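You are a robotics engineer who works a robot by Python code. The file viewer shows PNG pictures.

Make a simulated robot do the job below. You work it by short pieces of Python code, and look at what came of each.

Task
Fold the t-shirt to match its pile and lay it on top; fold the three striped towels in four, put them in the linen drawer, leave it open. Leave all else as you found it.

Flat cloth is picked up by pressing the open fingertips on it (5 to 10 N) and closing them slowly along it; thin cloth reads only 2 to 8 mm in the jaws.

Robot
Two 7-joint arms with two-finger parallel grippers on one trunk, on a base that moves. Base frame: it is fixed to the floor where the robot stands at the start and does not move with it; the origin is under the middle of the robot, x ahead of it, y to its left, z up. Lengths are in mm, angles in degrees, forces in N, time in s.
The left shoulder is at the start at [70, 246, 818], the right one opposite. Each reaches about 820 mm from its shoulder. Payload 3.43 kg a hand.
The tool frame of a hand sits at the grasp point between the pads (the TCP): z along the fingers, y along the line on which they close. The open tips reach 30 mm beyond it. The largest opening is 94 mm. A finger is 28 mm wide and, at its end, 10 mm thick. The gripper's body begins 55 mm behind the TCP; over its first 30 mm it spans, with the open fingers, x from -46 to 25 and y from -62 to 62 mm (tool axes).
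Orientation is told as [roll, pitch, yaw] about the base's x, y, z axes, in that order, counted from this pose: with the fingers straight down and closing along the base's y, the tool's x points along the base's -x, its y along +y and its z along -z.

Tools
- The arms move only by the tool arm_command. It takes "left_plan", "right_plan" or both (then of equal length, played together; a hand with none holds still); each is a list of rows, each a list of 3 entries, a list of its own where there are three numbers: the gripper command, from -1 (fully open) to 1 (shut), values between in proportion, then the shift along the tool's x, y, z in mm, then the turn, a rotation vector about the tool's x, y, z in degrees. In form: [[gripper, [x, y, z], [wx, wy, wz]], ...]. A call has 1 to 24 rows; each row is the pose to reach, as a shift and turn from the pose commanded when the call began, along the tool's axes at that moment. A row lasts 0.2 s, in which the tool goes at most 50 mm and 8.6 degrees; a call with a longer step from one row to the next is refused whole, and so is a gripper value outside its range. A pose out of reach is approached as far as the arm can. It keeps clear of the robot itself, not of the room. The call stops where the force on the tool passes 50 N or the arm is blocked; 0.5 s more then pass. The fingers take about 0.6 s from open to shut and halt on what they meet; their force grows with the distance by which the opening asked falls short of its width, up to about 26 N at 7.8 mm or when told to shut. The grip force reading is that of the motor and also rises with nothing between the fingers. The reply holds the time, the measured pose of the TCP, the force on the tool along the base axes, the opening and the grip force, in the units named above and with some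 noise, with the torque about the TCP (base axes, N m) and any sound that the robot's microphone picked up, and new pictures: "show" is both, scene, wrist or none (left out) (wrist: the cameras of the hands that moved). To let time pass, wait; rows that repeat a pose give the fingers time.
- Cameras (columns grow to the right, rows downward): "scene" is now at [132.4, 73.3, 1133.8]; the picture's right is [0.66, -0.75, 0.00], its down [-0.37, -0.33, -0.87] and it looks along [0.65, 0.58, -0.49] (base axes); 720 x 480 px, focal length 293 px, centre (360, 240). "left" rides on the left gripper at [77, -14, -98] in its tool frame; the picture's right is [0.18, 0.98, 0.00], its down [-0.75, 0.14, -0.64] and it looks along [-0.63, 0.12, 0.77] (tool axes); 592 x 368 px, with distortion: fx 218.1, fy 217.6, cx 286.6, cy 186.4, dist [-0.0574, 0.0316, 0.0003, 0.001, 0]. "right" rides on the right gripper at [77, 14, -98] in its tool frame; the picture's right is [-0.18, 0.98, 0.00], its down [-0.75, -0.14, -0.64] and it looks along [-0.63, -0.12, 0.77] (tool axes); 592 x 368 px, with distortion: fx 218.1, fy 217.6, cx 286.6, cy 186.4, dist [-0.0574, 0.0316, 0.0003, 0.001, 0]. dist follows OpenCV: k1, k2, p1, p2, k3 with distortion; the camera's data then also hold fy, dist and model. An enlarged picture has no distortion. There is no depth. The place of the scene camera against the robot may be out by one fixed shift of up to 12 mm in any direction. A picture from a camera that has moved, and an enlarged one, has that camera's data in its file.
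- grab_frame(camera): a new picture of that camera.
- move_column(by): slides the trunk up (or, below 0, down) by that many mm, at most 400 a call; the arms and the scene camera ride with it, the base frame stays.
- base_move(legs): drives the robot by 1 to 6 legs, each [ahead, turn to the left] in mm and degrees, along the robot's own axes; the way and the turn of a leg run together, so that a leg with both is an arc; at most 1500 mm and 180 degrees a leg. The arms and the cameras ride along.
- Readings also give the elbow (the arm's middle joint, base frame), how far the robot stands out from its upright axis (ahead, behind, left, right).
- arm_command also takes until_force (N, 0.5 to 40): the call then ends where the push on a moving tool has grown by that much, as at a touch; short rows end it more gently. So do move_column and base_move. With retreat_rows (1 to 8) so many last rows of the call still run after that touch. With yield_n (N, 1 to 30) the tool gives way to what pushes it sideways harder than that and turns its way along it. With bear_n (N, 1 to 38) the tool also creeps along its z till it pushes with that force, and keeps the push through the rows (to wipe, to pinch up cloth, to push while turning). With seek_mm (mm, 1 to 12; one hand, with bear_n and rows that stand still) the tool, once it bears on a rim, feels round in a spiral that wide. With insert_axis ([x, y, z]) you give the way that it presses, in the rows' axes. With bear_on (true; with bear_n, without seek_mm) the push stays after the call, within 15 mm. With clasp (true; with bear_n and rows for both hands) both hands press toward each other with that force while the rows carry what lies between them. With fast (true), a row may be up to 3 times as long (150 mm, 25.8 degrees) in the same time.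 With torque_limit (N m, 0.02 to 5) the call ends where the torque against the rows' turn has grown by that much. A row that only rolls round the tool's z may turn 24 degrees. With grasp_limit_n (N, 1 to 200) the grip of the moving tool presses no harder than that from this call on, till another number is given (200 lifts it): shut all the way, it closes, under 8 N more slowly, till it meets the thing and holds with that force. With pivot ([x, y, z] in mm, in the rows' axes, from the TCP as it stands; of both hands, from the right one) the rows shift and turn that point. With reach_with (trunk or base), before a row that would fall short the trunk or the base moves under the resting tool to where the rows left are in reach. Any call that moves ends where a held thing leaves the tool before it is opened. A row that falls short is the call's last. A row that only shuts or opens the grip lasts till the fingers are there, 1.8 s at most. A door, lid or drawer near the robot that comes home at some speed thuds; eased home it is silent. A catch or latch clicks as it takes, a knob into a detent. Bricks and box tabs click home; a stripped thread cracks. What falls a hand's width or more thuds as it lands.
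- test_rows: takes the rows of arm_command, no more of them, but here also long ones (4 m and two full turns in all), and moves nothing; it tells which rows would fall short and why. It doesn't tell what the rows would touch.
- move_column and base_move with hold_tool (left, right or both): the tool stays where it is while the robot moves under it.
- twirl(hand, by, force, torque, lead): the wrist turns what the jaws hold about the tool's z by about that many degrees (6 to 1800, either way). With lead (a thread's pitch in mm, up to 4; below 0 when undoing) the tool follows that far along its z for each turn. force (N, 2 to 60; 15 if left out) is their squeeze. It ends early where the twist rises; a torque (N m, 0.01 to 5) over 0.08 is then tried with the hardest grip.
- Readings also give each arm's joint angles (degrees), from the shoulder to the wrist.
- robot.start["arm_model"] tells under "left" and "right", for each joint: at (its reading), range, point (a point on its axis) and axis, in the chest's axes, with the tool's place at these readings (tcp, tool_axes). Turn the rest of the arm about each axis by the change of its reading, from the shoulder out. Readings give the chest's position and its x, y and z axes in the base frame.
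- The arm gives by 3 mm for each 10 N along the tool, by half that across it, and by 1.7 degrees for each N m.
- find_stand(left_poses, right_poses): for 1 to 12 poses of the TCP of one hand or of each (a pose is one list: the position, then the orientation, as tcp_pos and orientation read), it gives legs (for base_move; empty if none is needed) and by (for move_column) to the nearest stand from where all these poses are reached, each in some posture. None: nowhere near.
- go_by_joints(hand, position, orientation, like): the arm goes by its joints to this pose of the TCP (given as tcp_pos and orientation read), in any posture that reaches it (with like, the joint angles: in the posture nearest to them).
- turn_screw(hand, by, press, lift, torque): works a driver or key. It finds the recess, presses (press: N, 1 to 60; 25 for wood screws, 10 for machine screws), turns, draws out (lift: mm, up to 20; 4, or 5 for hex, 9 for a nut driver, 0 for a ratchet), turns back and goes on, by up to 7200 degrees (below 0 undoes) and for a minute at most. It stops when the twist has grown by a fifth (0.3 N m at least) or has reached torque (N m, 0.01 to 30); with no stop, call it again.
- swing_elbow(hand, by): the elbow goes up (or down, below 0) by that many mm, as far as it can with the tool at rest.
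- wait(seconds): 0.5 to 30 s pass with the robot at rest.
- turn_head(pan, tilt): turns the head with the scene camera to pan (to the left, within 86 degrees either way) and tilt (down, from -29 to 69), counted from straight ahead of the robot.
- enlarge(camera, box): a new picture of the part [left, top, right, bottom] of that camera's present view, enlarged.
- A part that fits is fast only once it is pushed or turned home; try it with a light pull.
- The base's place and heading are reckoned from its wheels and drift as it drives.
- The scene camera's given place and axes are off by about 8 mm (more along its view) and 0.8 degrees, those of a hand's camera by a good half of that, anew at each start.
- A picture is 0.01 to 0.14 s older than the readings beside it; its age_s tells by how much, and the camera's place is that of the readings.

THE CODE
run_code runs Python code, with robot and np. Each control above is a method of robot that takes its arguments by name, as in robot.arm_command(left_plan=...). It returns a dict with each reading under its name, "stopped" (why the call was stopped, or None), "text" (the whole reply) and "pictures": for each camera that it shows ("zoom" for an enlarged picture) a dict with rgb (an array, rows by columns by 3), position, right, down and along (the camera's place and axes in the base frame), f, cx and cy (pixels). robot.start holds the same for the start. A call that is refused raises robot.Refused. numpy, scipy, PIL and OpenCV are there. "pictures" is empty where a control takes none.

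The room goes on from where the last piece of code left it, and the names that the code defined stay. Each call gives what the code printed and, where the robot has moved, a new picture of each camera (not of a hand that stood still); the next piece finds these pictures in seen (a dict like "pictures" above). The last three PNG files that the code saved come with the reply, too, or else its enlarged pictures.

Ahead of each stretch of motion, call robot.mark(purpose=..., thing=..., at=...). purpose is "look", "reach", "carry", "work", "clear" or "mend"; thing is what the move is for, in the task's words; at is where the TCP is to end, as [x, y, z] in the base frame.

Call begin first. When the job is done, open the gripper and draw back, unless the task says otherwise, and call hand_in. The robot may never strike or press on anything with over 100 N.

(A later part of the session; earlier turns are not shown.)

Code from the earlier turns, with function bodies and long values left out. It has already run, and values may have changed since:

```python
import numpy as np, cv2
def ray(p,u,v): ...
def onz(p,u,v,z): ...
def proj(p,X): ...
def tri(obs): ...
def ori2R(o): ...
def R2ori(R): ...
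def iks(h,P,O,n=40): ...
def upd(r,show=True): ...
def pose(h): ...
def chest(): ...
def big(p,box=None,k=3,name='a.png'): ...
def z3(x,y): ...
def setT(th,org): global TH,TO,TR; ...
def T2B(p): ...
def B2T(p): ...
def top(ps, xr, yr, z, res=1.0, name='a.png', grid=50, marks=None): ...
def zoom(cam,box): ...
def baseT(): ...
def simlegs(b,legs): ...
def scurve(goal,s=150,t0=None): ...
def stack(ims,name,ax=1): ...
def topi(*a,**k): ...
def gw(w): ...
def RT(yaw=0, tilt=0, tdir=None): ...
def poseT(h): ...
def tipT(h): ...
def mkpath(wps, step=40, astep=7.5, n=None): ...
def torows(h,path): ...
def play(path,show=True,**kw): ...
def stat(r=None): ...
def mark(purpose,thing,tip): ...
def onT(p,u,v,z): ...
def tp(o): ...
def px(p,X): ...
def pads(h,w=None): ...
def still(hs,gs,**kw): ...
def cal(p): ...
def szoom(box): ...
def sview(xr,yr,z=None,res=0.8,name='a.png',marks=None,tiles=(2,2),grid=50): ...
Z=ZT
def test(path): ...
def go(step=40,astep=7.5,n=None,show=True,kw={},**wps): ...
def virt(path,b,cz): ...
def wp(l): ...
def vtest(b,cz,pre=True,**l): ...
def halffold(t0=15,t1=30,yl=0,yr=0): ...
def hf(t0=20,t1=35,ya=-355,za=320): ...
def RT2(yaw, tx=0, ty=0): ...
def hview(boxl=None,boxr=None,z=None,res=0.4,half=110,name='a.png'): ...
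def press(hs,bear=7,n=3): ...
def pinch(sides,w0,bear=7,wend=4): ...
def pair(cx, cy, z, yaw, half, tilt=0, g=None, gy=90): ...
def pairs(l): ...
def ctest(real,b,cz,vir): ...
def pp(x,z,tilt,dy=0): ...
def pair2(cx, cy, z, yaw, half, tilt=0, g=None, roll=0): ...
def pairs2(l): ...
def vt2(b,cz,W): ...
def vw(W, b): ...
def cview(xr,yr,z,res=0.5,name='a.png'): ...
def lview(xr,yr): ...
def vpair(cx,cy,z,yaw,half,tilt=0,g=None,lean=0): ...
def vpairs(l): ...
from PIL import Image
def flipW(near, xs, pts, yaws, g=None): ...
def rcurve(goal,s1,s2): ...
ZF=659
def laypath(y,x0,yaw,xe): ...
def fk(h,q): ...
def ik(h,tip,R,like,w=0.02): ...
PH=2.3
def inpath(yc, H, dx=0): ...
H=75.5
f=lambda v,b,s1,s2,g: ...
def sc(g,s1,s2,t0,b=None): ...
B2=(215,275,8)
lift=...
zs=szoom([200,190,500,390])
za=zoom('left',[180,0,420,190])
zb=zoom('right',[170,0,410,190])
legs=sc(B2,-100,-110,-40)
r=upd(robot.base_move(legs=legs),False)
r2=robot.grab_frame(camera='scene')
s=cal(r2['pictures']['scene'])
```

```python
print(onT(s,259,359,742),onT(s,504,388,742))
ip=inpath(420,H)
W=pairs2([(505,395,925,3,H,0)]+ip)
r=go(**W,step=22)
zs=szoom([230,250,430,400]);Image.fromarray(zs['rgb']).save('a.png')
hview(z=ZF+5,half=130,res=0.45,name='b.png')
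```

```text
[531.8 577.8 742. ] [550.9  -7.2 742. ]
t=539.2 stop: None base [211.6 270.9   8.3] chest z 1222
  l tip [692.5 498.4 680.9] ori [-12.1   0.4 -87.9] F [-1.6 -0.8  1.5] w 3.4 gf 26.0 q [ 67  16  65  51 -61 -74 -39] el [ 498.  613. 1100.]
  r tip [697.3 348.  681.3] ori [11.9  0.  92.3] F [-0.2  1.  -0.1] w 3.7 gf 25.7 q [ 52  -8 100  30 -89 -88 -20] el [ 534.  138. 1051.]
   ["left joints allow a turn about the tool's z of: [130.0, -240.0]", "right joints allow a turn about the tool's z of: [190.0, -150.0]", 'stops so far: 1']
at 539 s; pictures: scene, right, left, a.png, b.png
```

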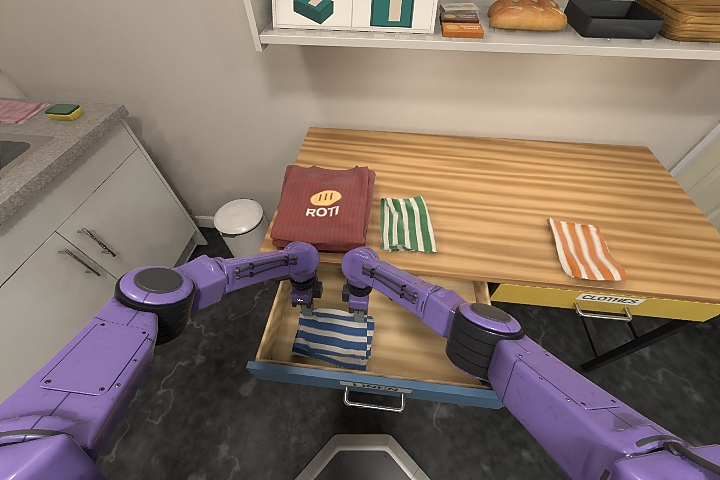

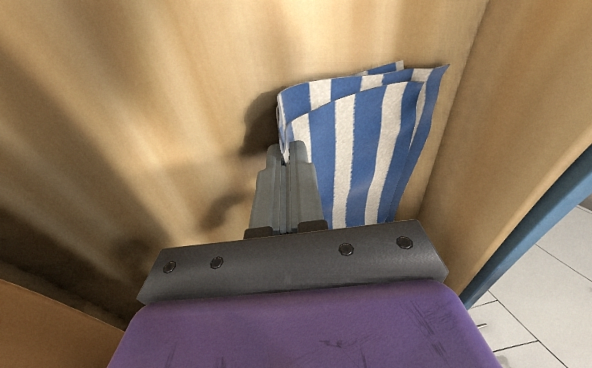

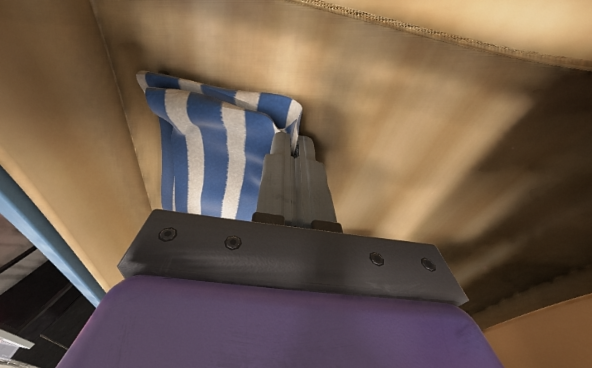

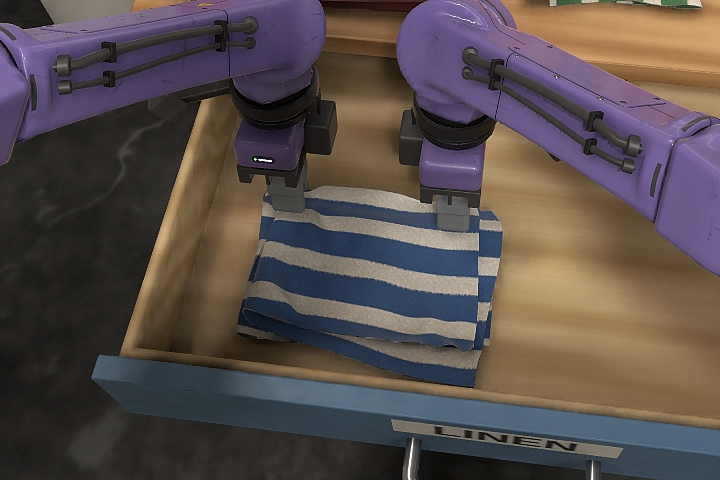

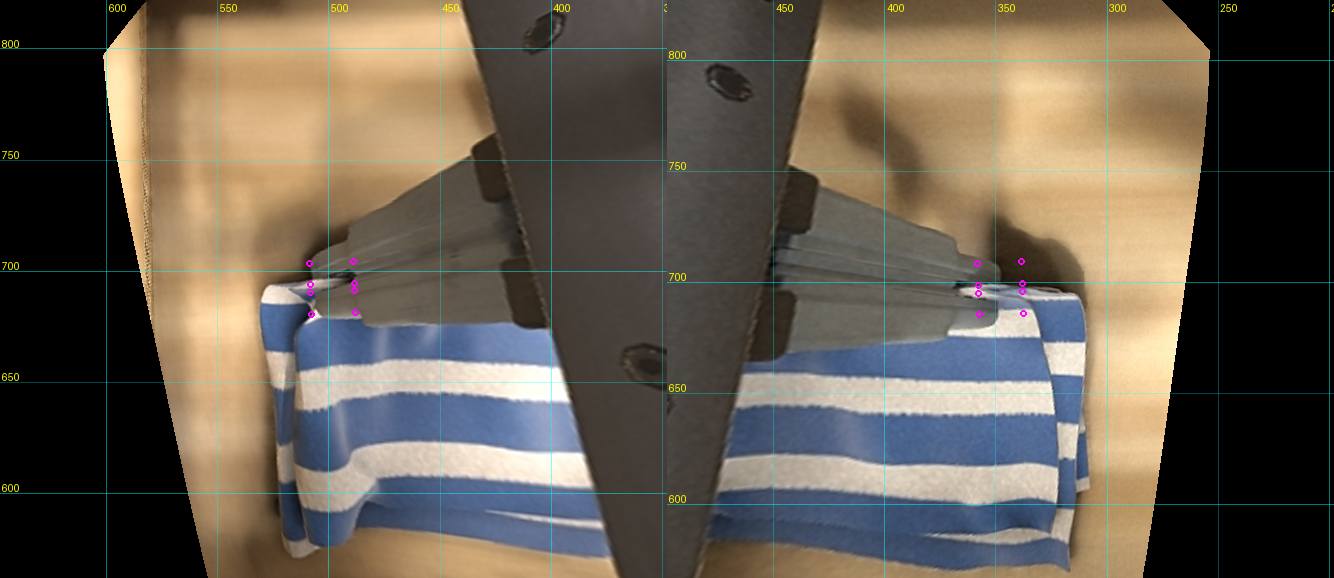

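```python
e=ip[-1]
mark('clear','blue striped towel',[715,495,ZF+190])
still(['left','right'],[gw(26)])
r=go(**pairs2([(e[0]+14,e[1],ZF+25,PH,H,-9),(e[0]+29,e[1],ZF+40,PH,H,-4),(e[0]+25,e[1]-5,ZF+110,PH,H,0),(e[0]+10,e[1]-50,ZF+235,0,H+5,0)]),step=22)
zs=szoom([250,270,410,390]);Image.fromarray(zs['rgb']).save('a.png')
za=zoom('left',[120,40,360,220]);zb=zoom('right',[230,20,470,200])
stack([za['rgb'],zb['rgb']],'b.png')
```

```text
t=542.6 stop: None base [211.6 270.9   8.3] chest z 1221
  l tip [705.6 453.5 894.2] ori [  0.2   0.1 -89.9] F [-1.  -0.4  0.3] w 26.4 gf 0.1 q [ 96  30  65  93 -63 -81 -14] el [ 493.  684. 1237.]
  r tip [706.3 292.3 893.9] ori [ 0.4 -0.2 90.3] F [-0.6  0.8  0. ] w 25.7 gf 0.1 q [  66   25  102   92  -75 -112   20] el [ 584.  -21. 1113.]
   ["left joints allow a turn about the tool's z of: [160.0, -250.0]", "right joints allow a turn about the tool's z of: [160.0, -190.0]", 'stops so far: 1']
at 543 s; pictures: scene, right, left, a.png, b.png
```

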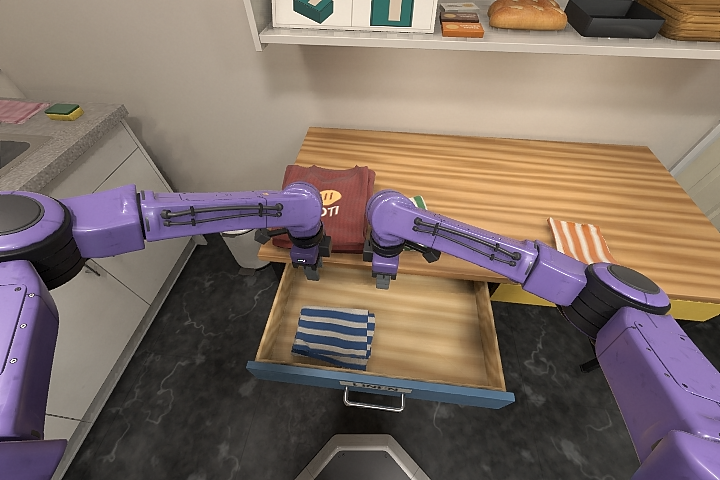

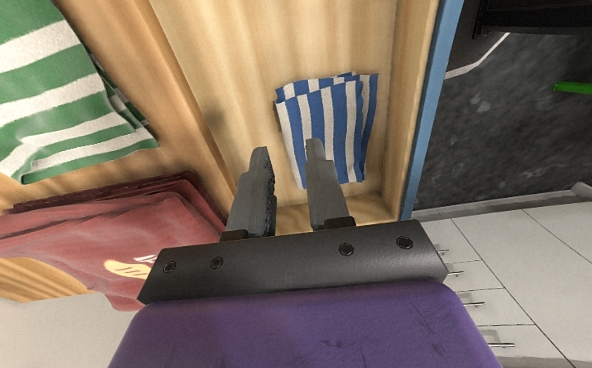

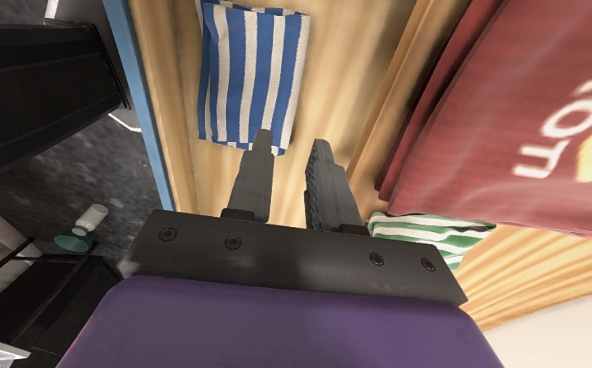

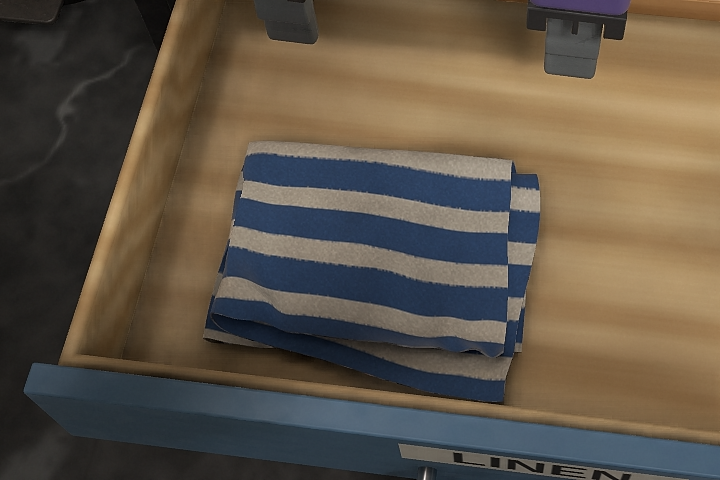

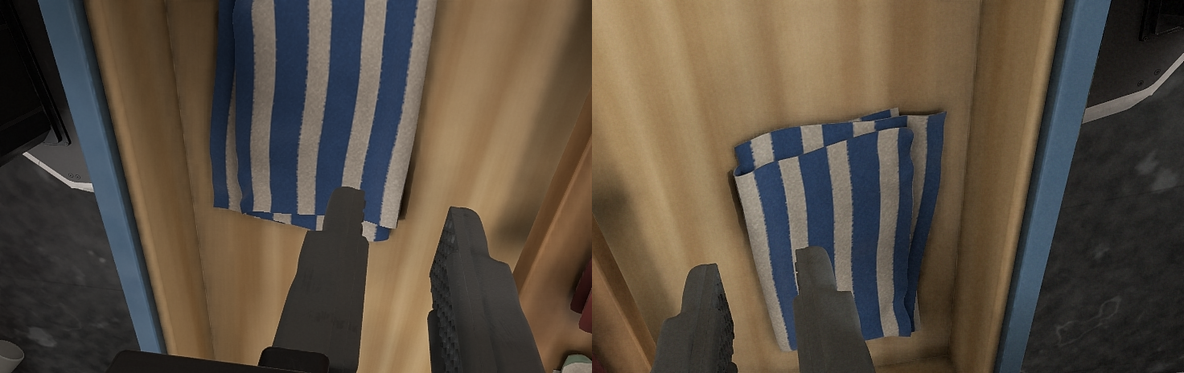

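```python
A2=(458,165,-9)
legs=sc(A2,80,80,-30);print(legs)
Wg=pairs2([(985,205,Z+118,-82,80,0,gw(46))])
Wp=pairs2([(1000,184,Z+3,-81,85,-3),(998,215,Z+135,-77,85,0),(940,190,Z+182,-40,85,0),(840,110,Z+182,-10,85,0)])
print(ctest(vw(Wg,A2),A2,1222,Wp)[:400])
mark('reach','green striped towel: its second fold',[1085,200,Z+35])
r=go(**vw(Wg,A2),step=35,show=False)
r=upd(robot.base_move(legs=legs),False);stat(r)
hview(z=Z+8,half=130,res=0.45,name='b.png')
_=cview((850,1150),(100,380),Z+8,0.45,'a.png')
```

```text
[[80, -40.93006101791106], [113.46681436756693, 0], [80, 23.630061017911057]]
every row is in reach
t=549.9 stop: None base [464.  167.3  -8. ] chest z 1222
  l tip [1068.7  226.4  898. ] ori [  -0.1   -0.2 -171.4] F [-0.9 -0.5  0.6] w 46.5 gf 0.0 q [ 88  28  76  73 -61 -89 -91] el [ 854.  470. 1205.]
  r tip [912.  202.8 897.9] ori [-0.2 -0.1  8.2] F [-0.8  0.4  0.1] w 45.6 gf 0.1 q [  72    2   92   81  -73 -108   98] el [ 778. -105. 1135.]
   ['stops so far: 1']
at 550 s; pictures: scene, right, left, b.png, a.png
```

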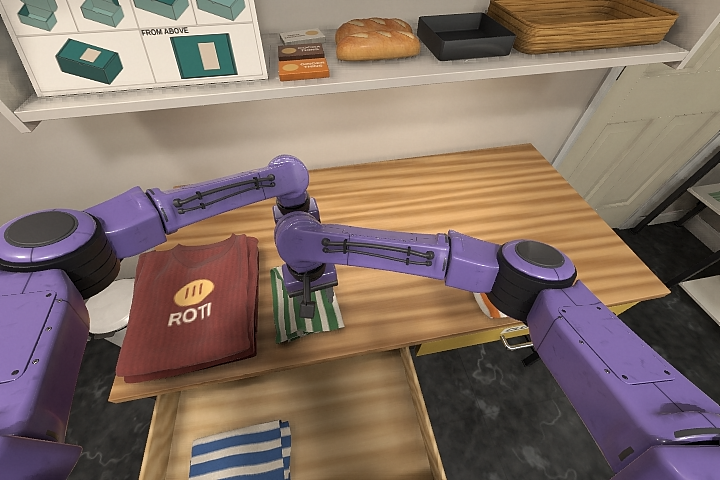

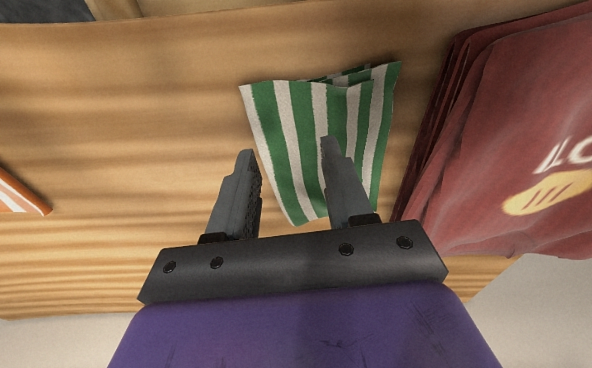

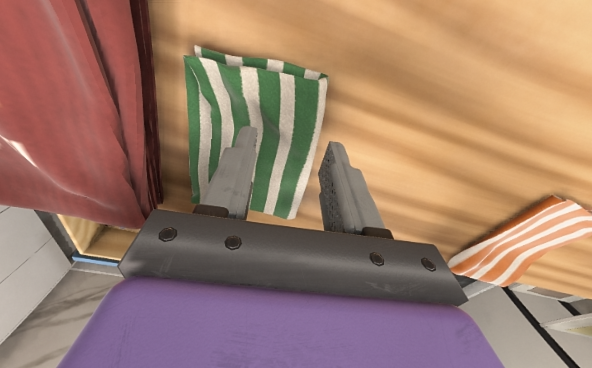

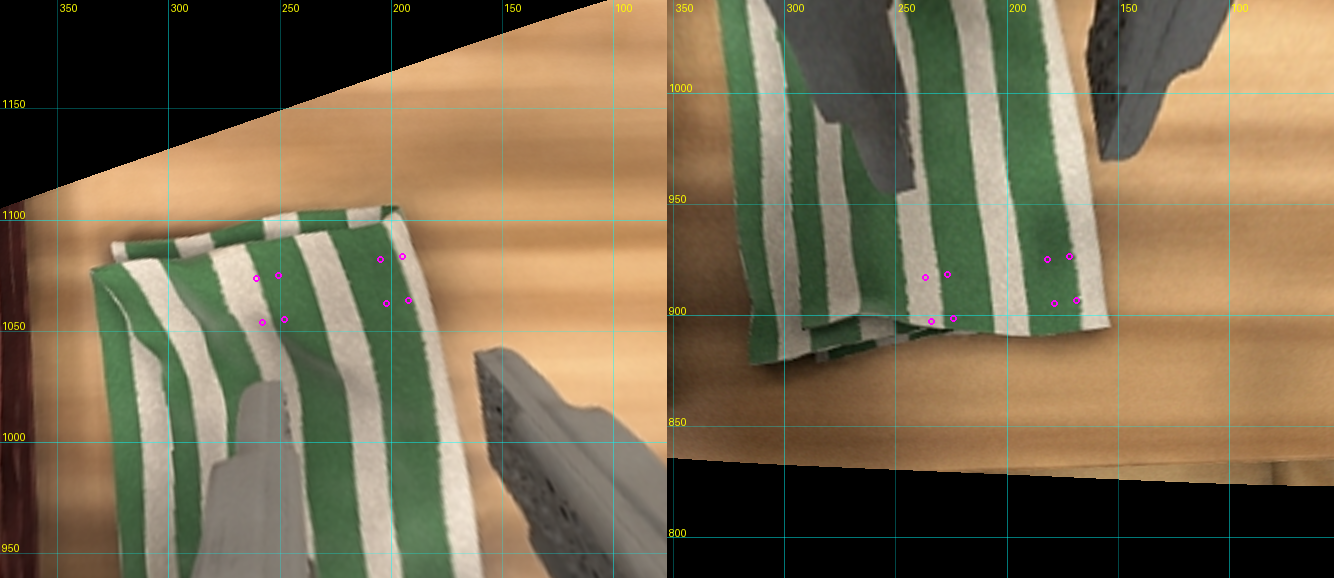

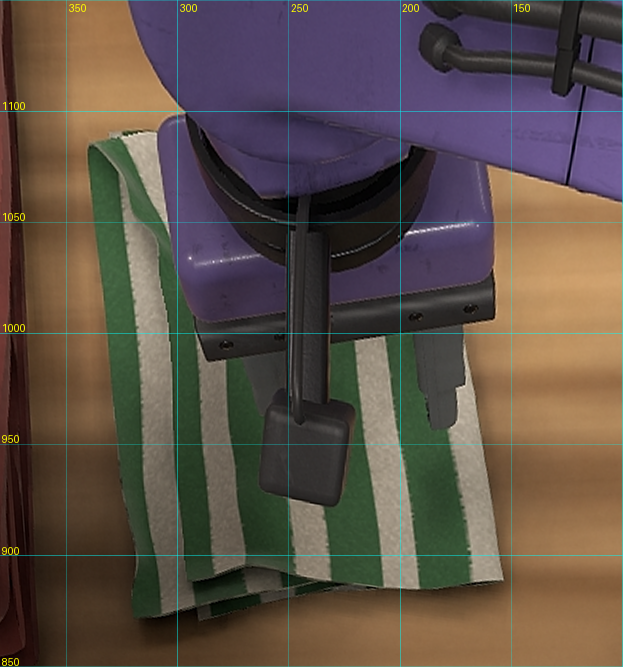

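```python
RL=RT(-166,3,104);RR=RT(8,3,98)
r=go(left=[((1075,207,Z+45),RL,gw(46)),((1075.5,205,Z+22),RL,gw(46))],right=[((915,177,Z+45),RR,gw(46)),((915.5,174.5,Z+22),RR,gw(46))],step=28)
hview(z=Z+4,half=70,res=0.27)
```

```text
t=551.2 stop: None base [464.  167.3  -8. ] chest z 1222
  l tip [1075.1  204.3  803.4] ori [  -3.2   -0.1 -166. ] F [-1.  -0.5  1.7] w 46.5 gf 0.1 q [ 78  15  72  54 -65 -82 -92] el [ 855.  406. 1154.]
  r tip [914.8 174.1 803.9] ori [3.1 0.1 7.8] F [-0.4 -0.2  0.1] w 45.6 gf 0.1 q [ 62   6  90  78 -86 -95  85] el [ 754. -125. 1086.]
   ["left joints allow a turn about the tool's z of: [80.0, -300.0]", "right joints allow a turn about the tool's z of: [90.0, -250.0]", 'stops so far: 1']
at 551 s; pictures: scene, right, left, a.png
```

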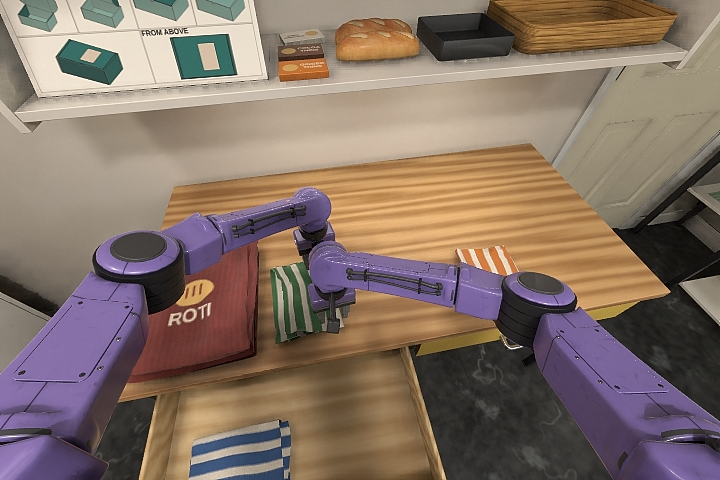

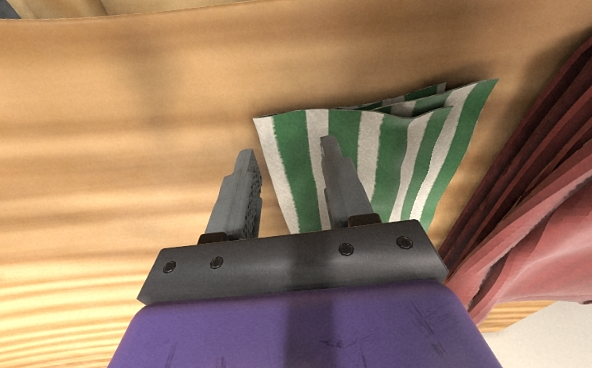

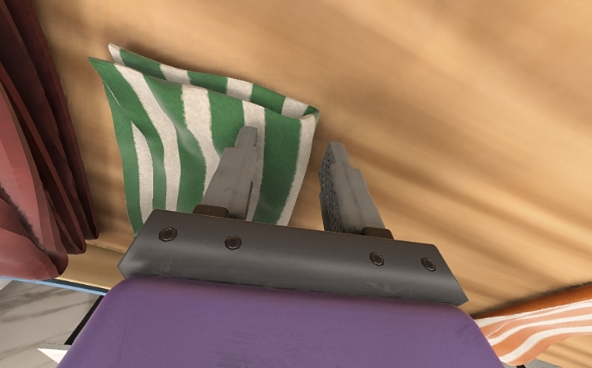

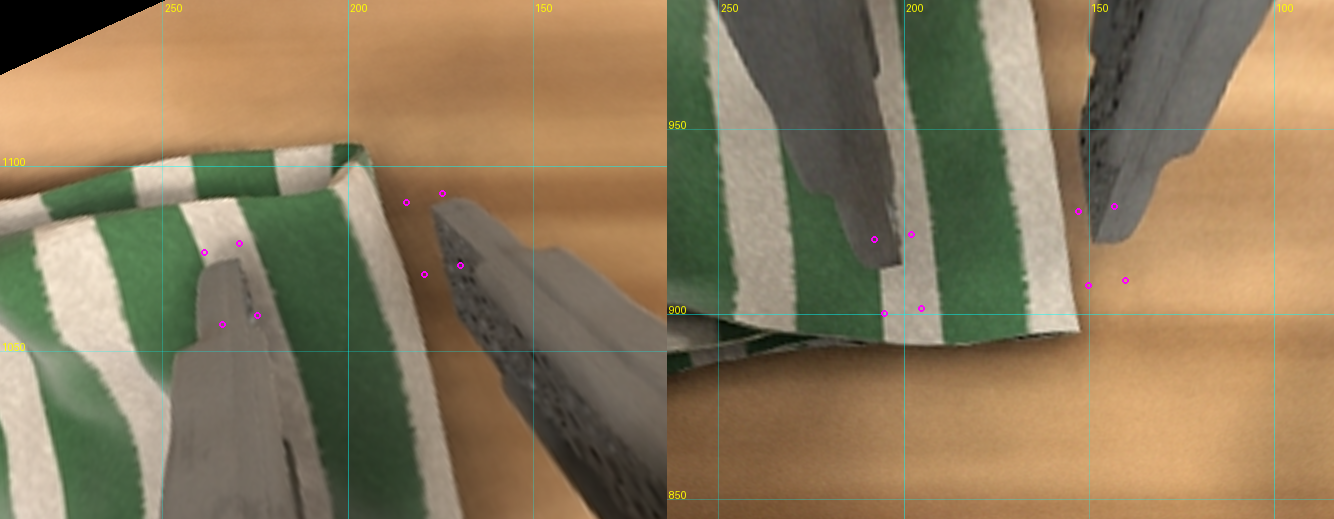

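```python
r=go(left=[((1075,204.5,Z+5),RL,gw(46))],right=[((919,175,Z+5),RR,gw(46))],step=14,show=False)
r=press(['left','right'])
r=pinch(dict(left=-1,right=1),46,wend=12)
za=zoom('left',[200,70,400,200]);zb=zoom('right',[190,70,390,200])
stack([za['rgb'],zb['rgb']],'a.png')
```

```text
t=555.4 stop: None base [464.  167.3  -8. ] chest z 1222
  l tip [1068.4  220.7  784.6] ori [  -3.     0.  -166.2] F [-5.5 -1.5  8.7] w 5.6 gf 26.4 q [ 77  17  70  56 -67 -79 -94] el [ 853.  418. 1149.]
  r tip [916.8 191.  783.9] ori [ 3.  -0.4  8.3] F [ 1.8 -0.9  5.9] w 7.8 gf 5.4 q [ 61   2  88  71 -88 -91  83] el [ 755. -102. 1082.]
   ["left joints allow a turn about the tool's z of: [80.0, -310.0]", "right joints allow a turn about the tool's z of: [90.0, -250.0]", 'stops so far: 1']
at 556 s; pictures: scene, right, left, a.png
```

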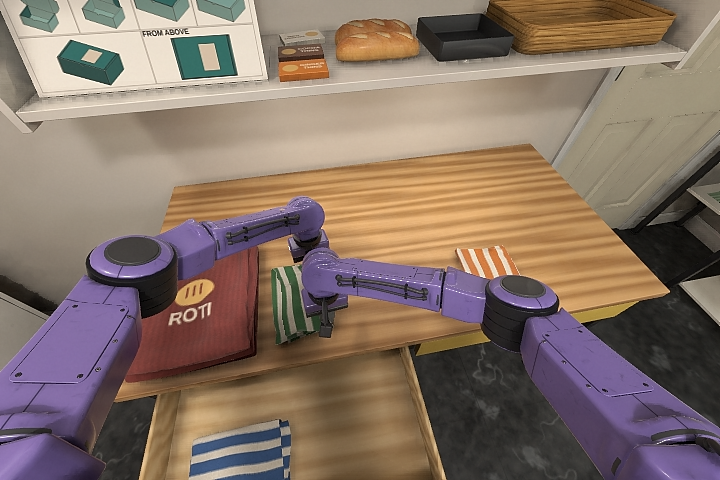

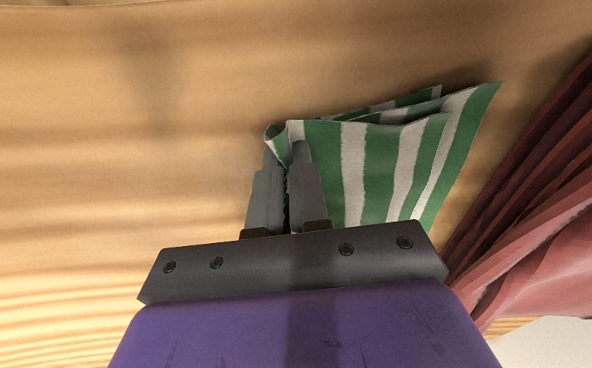

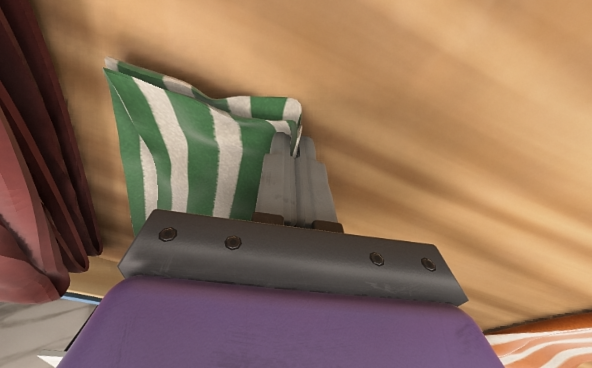

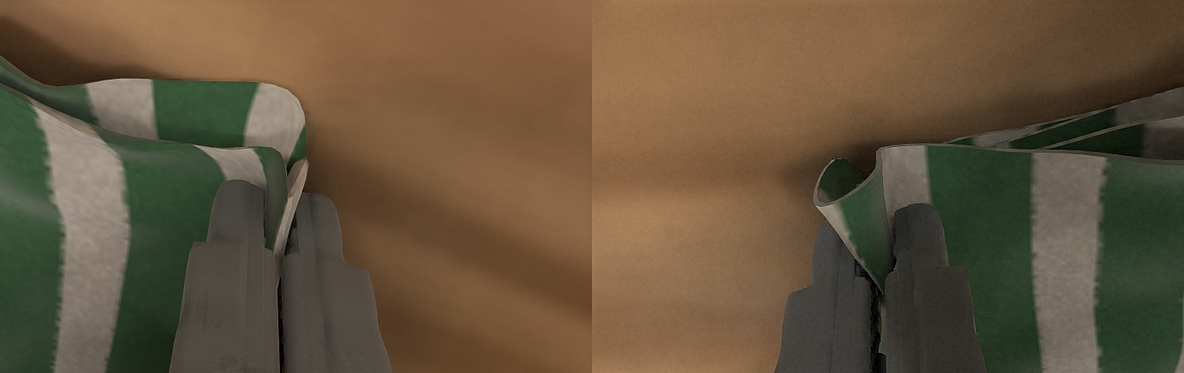

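```python
tl,tr=tipT('left'),tipT('right');H=float(np.linalg.norm((tl-tr)[:2])/2)+1;c=(tl+tr)/2;print(H,c)
lift=pairs2([(c[0],c[1]+6,Z+40,-79,H,-1),(c[0]-5,c[1]+15,Z+138,-76,H,0),(945,185,Z+185,-42,H,0),(840,130,Z+185,-8,H,0)])
B1=simlegs(baseT(),[[-250,4]]);print(B1)
ip=inpath(145,H);e=ip[-1]
out=[(e[0]+14,e[1],ZF+25,PH,H,-9),(e[0]+29,e[1],ZF+40,PH,H,-4),(e[0]+25,e[1]-5,ZF+110,PH,H,0)]
t=ctest(lift,B1,1222,pairs2(ip+out));print(t[:500])
assert 'every row' in t
mark('carry','green striped towel: into the linen drawer',[705,225,ZF+22])
r=go(**lift,step=26,astep=6.5)
zs=szoom([200,190,500,390]);Image.fromarray(zs['rgb']).save('a.png')
za=zoom('left',[180,0,420,190]);zb=zoom('right',[170,0,410,190])
stack([za['rgb'],zb['rgb']],'b.png')
```

```text
78.21480551593233 [992.6 205.9 784.3]
[215.4 193.4  -4. ]
every row is in reach
t=559.8 stop: None base [464.  167.3  -8. ] chest z 1223
  l tip [852.7 207.9 961.7] ori [  0.1   0.1 -97.8] F [-0.8 -1.1 -0.1] w 3.7 gf 25.9 q [114  36  59 125 -60 -78  15] el [ 825.  516. 1312.]
  r tip [829.4  53.6 963. ] ori [ 0.2  0.5 81.8] F [-0.2  0.7 -0.1] w 4.0 gf 25.8 q [  69   34  102  121  -61 -124   37] el [ 719. -258. 1138.]
   ["left joints allow a turn about the tool's z of: [200.0, -230.0]", "right joints allow a turn about the tool's z of: [220.0, -230.0]", 'stops so far: 1']
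at 560 s; pictures: scene, right, left, a.png, b.png
```

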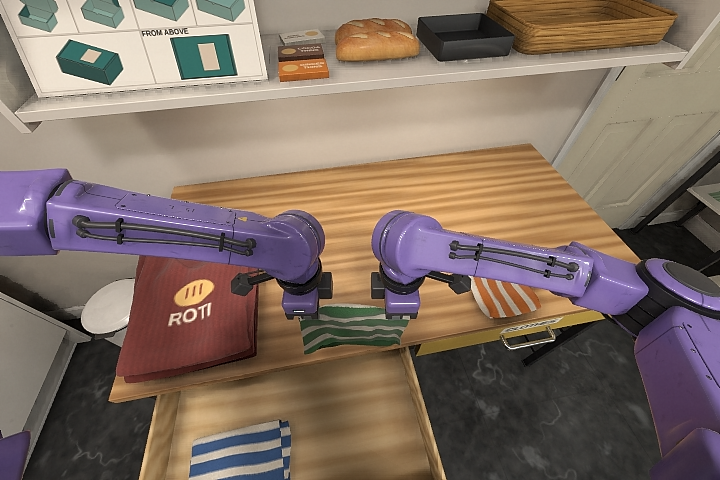

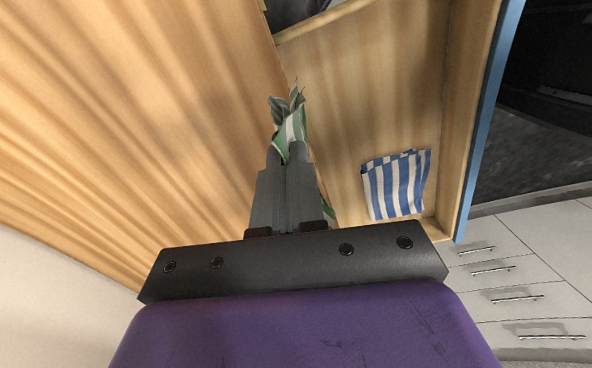

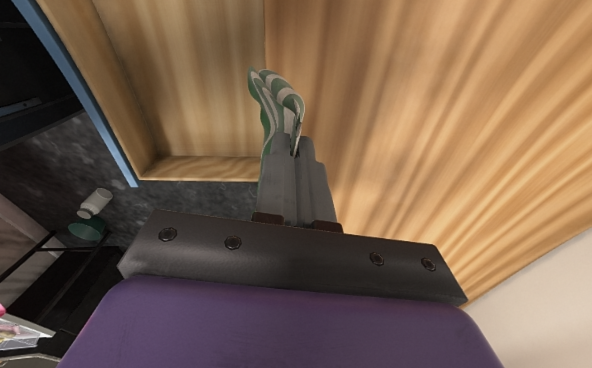

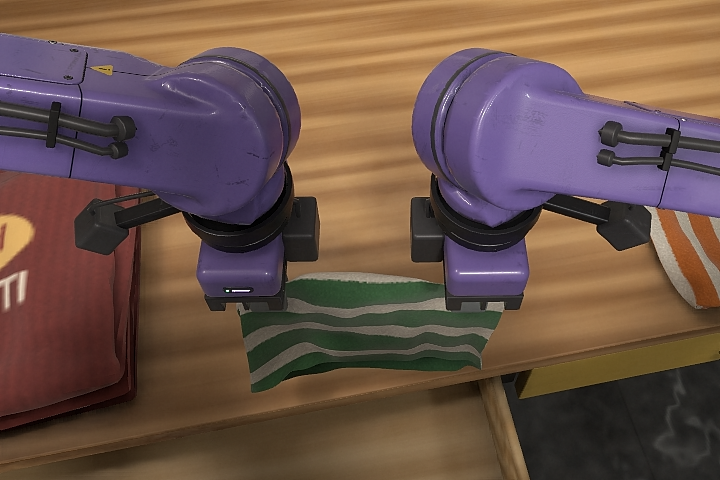

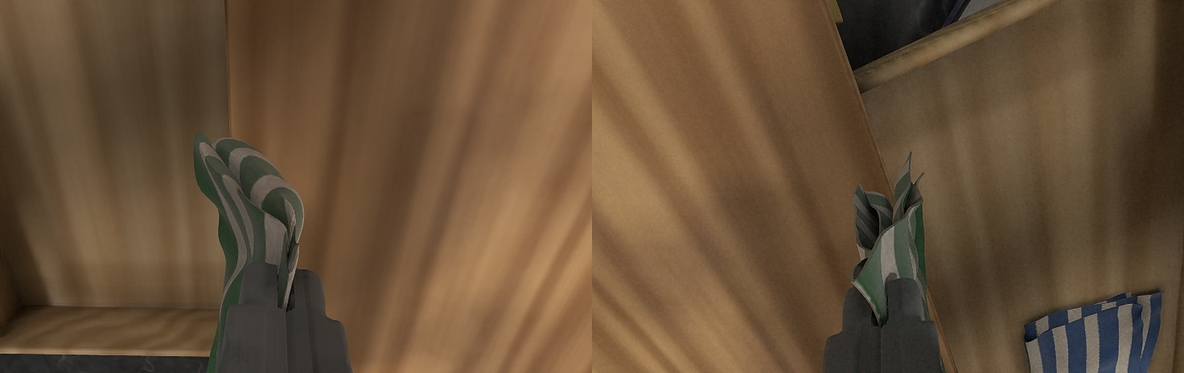

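```python
r=upd(robot.base_move(legs=[[-250,4]]),False);stat(r)
s=cal(robot.grab_frame(camera='scene')['pictures']['scene'])
top([s],(440,860),(-80,660),745,0.7,'a.png')
```

```text
t=564.2 stop: None base [212.2 197.7  -4.4] chest z 1223
  l tip [592.8 264.9 962.3] ori [  0.2   0.1 -93.7] F [-1.2 -0.6  0.1] w 3.7 gf 25.8 q [114  36  59 125 -60 -78  15] el [ 544.  570. 1312.]
  r tip [580.8 109.6 963.5] ori [ 0.1  0.1 86.1] F [ 0.   0.3 -0.1] w 4.0 gf 26.2 q [  69   34  103  121  -62 -123   36] el [ 493. -211. 1137.]
   ['stops so far: 1']
at 564 s; pictures: scene, right, left, a.png
```

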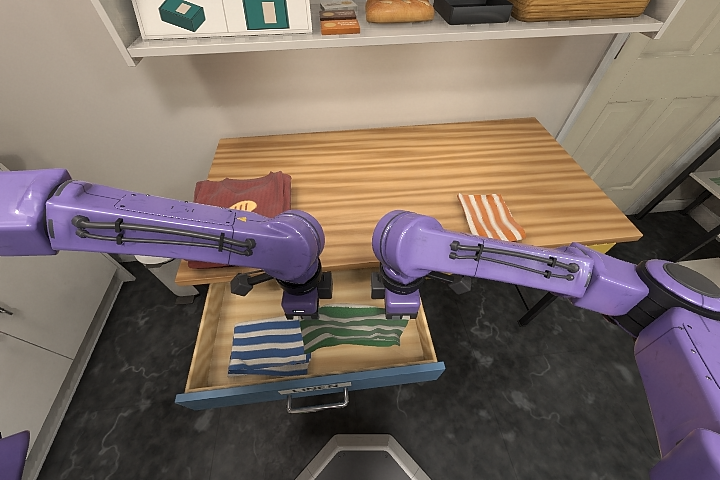

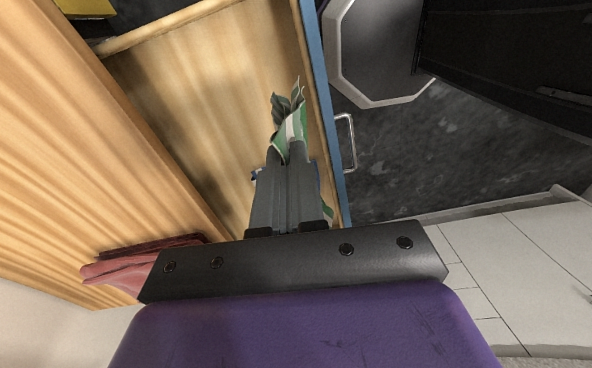

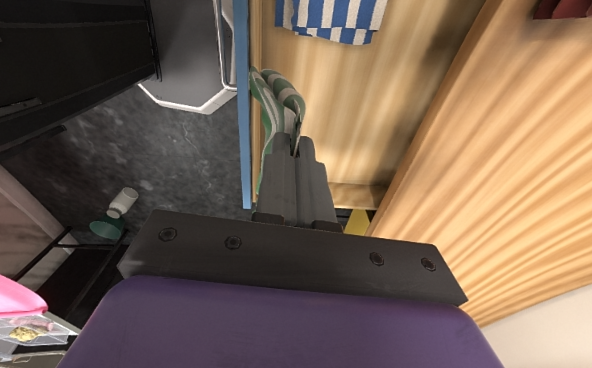

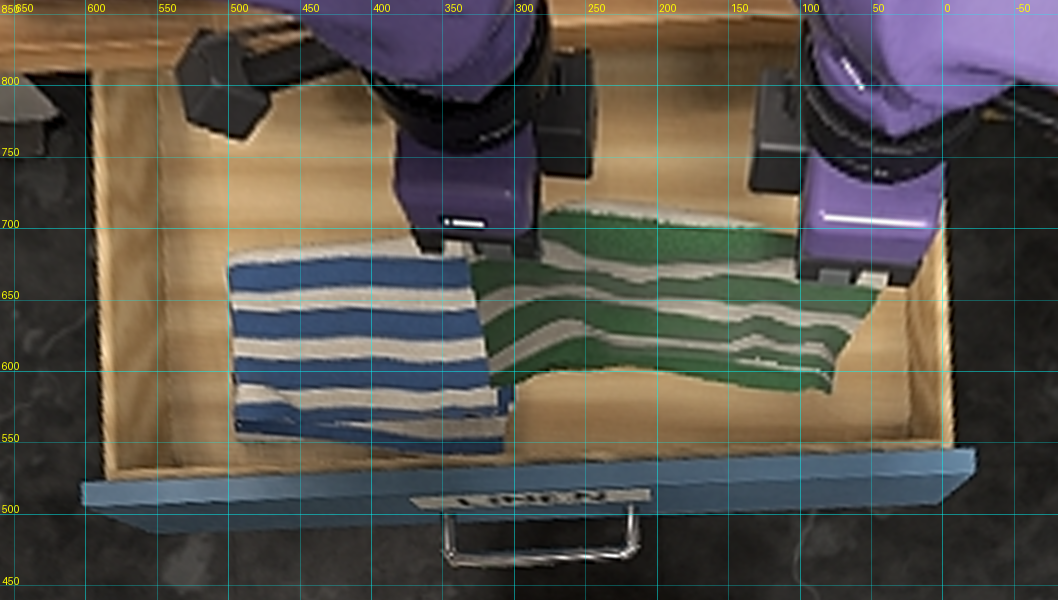

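```python
ip=inpath(148,H,4);e=ip[-1]
r=go(**pairs2([(510,165,925,0,H,0)]+ip),step=22)
zs=szoom([270,250,470,400]);Image.fromarray(zs['rgb']).save('a.png')
hview(z=ZF+5,half=150,res=0.5,name='b.png')
```

```text
t=571.9 stop: None base [212.2 197.7  -4.4] chest z 1222
  l tip [707.7 229.3 680.3] ori [-12.1   0.1 -87.9] F [-1.3 -0.4  0.7] w 3.7 gf 25.8 q [ 68   5  61  47 -56 -71 -24] el [ 563.  418. 1098.]
  r tip [713.5  73.2 680.8] ori [12.1  0.  92.4] F [-0.4  0.1 -0.5] w 4.0 gf 25.7 q [ 51   4 104  39 -90 -92 -35] el [ 493.  -64. 1045.]
   ["left joints allow a turn about the tool's z of: [150.0, -210.0]", "right joints allow a turn about the tool's z of: [200.0, -130.0]", 'stops so far: 1']
at 572 s; pictures: scene, right, left, a.png, b.png
```

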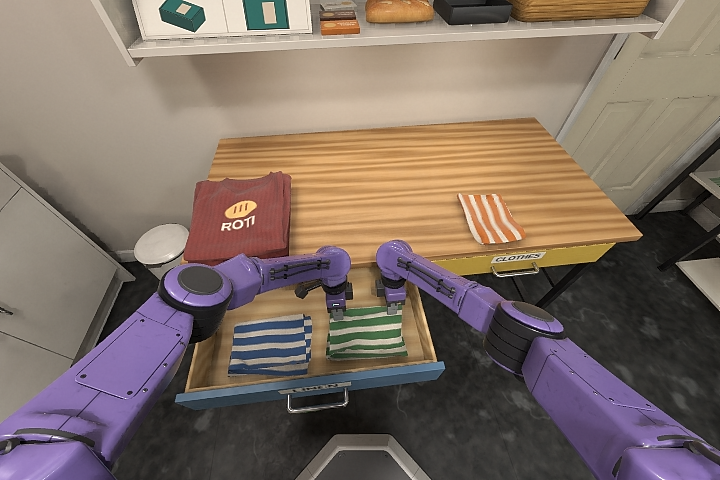

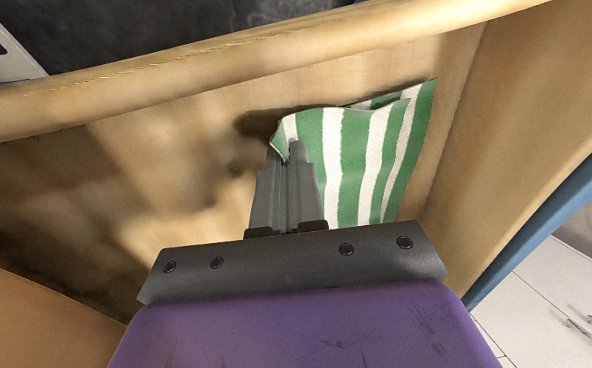

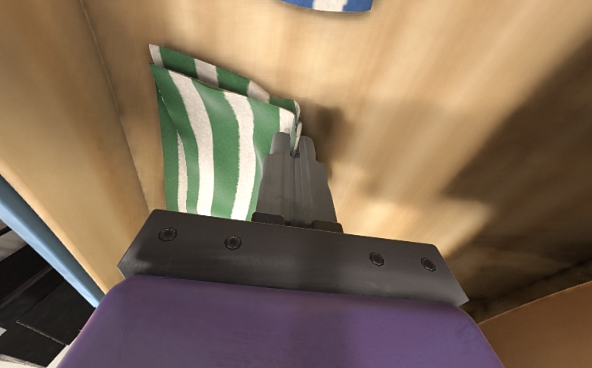

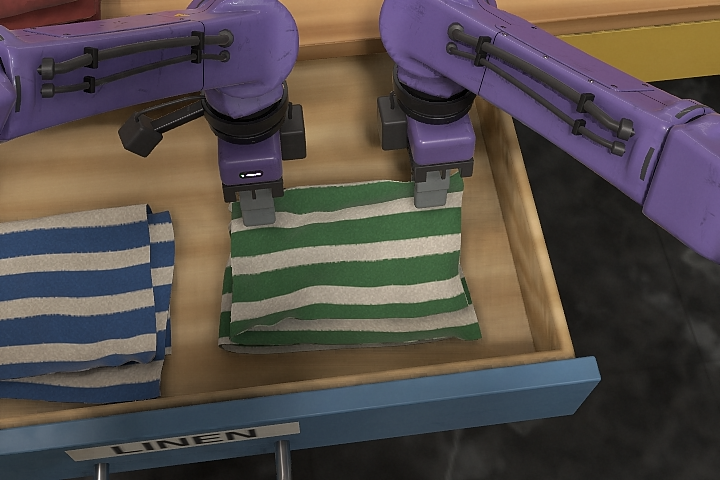

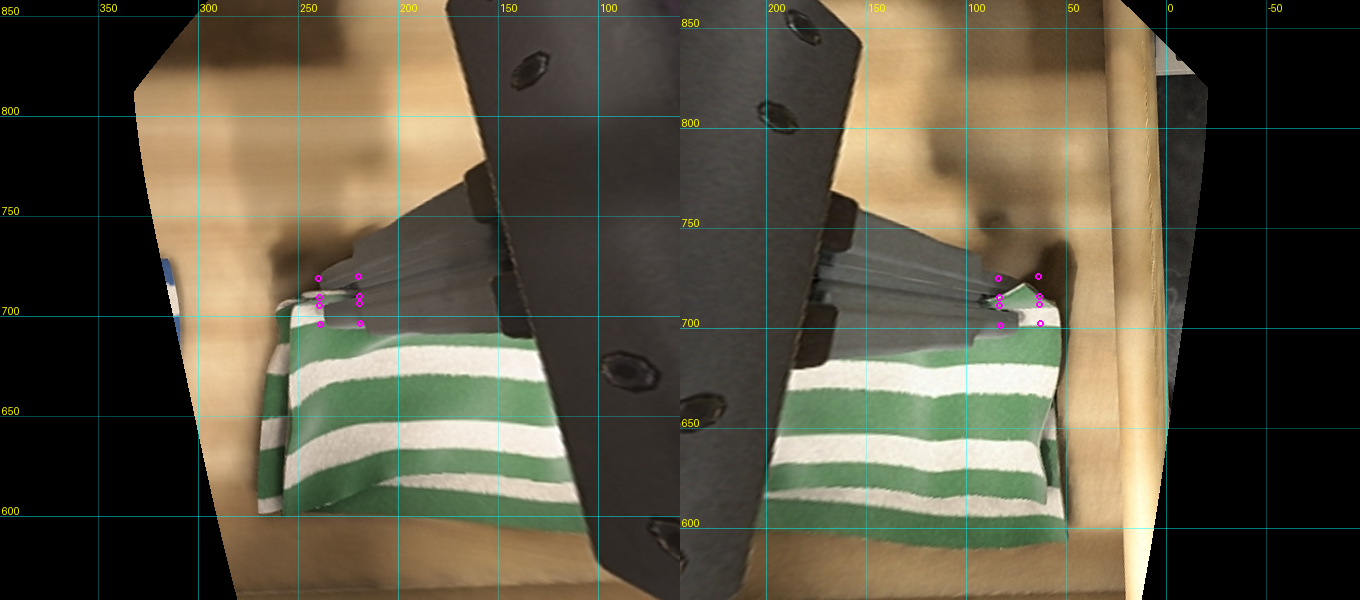

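```python
mark('clear','green striped towel',[730,225,ZF+190])
still(['left','right'],[gw(26)])
r=go(**pairs2([(e[0]+14,e[1],ZF+25,PH,H,-9),(e[0]+29,e[1],ZF+40,PH,H,-4),(e[0]+25,e[1]+3,ZF+110,PH,H,0),(e[0]+15,e[1]+40,ZF+215,-15,H+3,0,gw(36))]),step=22)
zs=szoom([210,280,450,400]);Image.fromarray(zs['rgb']).save('a.png')
A3=(455,10,-34);legs=sc(A3,60,60,-35);print(legs)
Wg=pairs2([(960,-205,Z+95,-90,82,0,gw(46))])
Wp=pairs2([(961,-215,Z+3,-90,84,3),(961,-245,Z+135,-88,84,0),(900,-235,Z+182,-60,84,0),(800,-200,Z+182,-32,84,0)])
print(ctest(vw(Wg,A3),A3,1222,Wp)[:400],vw(Wg,A3)['left'][0][0],vw(Wg,A3)['right'][0][0])
```

```text
t=575.3 stop: None base [212.2 197.7  -4.4] chest z 1223
  l tip [746.  270.8 874.2] ori [   0.2   -0.4 -105. ] F [-0.4  0.2  0.3] w 35.6 gf 0.1 q [ 96  27  61  88 -62 -75 -22] el [ 578.  526. 1238.]
  r tip [704.4 112.5 873.8] ori [-0.1  0.  74.7] F [ 0.3  0.1 -0.3] w 36.0 gf 0.1 q [  62   23  104   89  -80 -112   20] el [ 504. -158. 1098.]
   ["left joints allow a turn about the tool's z of: [160.0, -250.0]", "right joints allow a turn about the tool's z of: [150.0, -190.0]", 'stops so far: 1']
[[60, -37.652863147716424], [190.41275236282036, 0], [60, 8.052863147716423]]
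every row is in reach [828.8 300.7 876. ] [686.2 219.7 876. ]
at 575 s; pictures: scene, right, left, a.png
```

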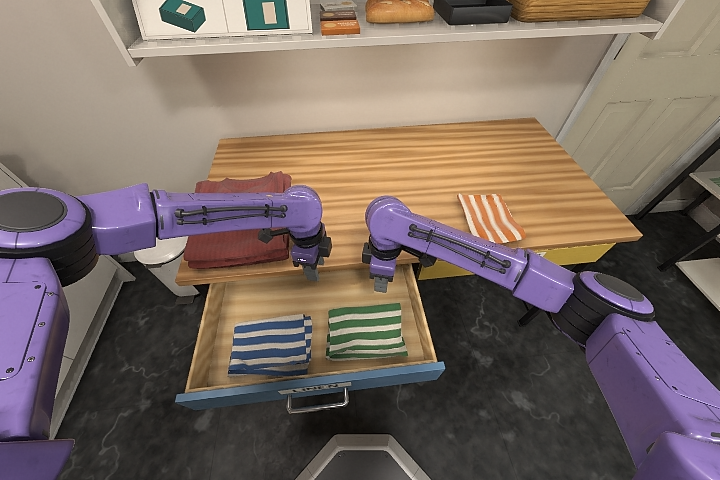

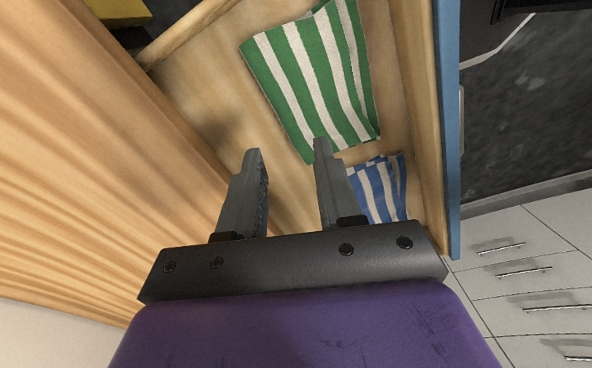

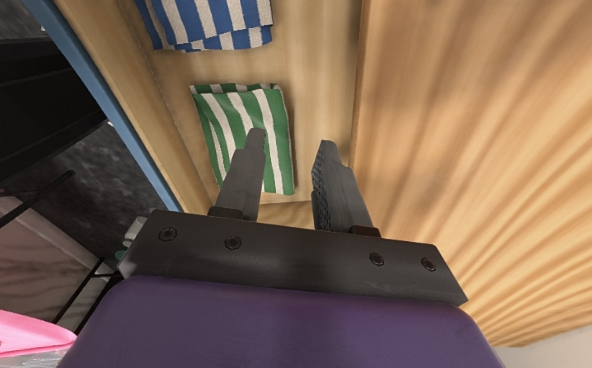

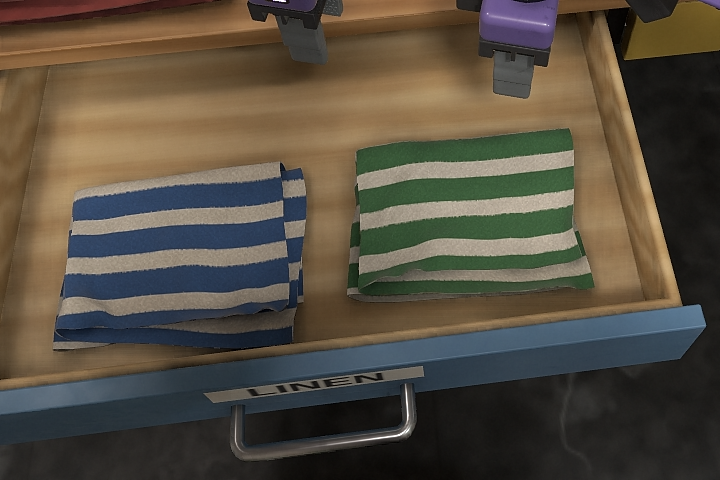

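```python
mark('reach','orange striped towel: its second fold',[1045,-215,Z+35])
r=go(**vw(Wg,A3),step=35,show=False)
r=upd(robot.base_move(legs=legs),False);stat(r)
hview(z=Z+6,half=130,res=0.45,name='b.png')
```

```text
t=582.2 stop: None base [458.8   6.9 -33.3] chest z 1223
  l tip [1046.1 -200.9  875.4] ori [  -0.2   -0.2 -179.4] F [-0.5  0.3  0.3] w 45.0 gf 0.0 q [ 88  23  70  64 -58 -84 -81] el [ 931.   95. 1203.]
  r tip [ 882.3 -201.8  875.9] ori [0.  0.1 0.7] F [-0.1  0.3 -0.1] w 45.9 gf 0.0 q [  66    6   98   79  -79 -109   72] el [ 601. -385. 1109.]
   ['stops so far: 1']
at 582 s; pictures: scene, right, left, b.png
```

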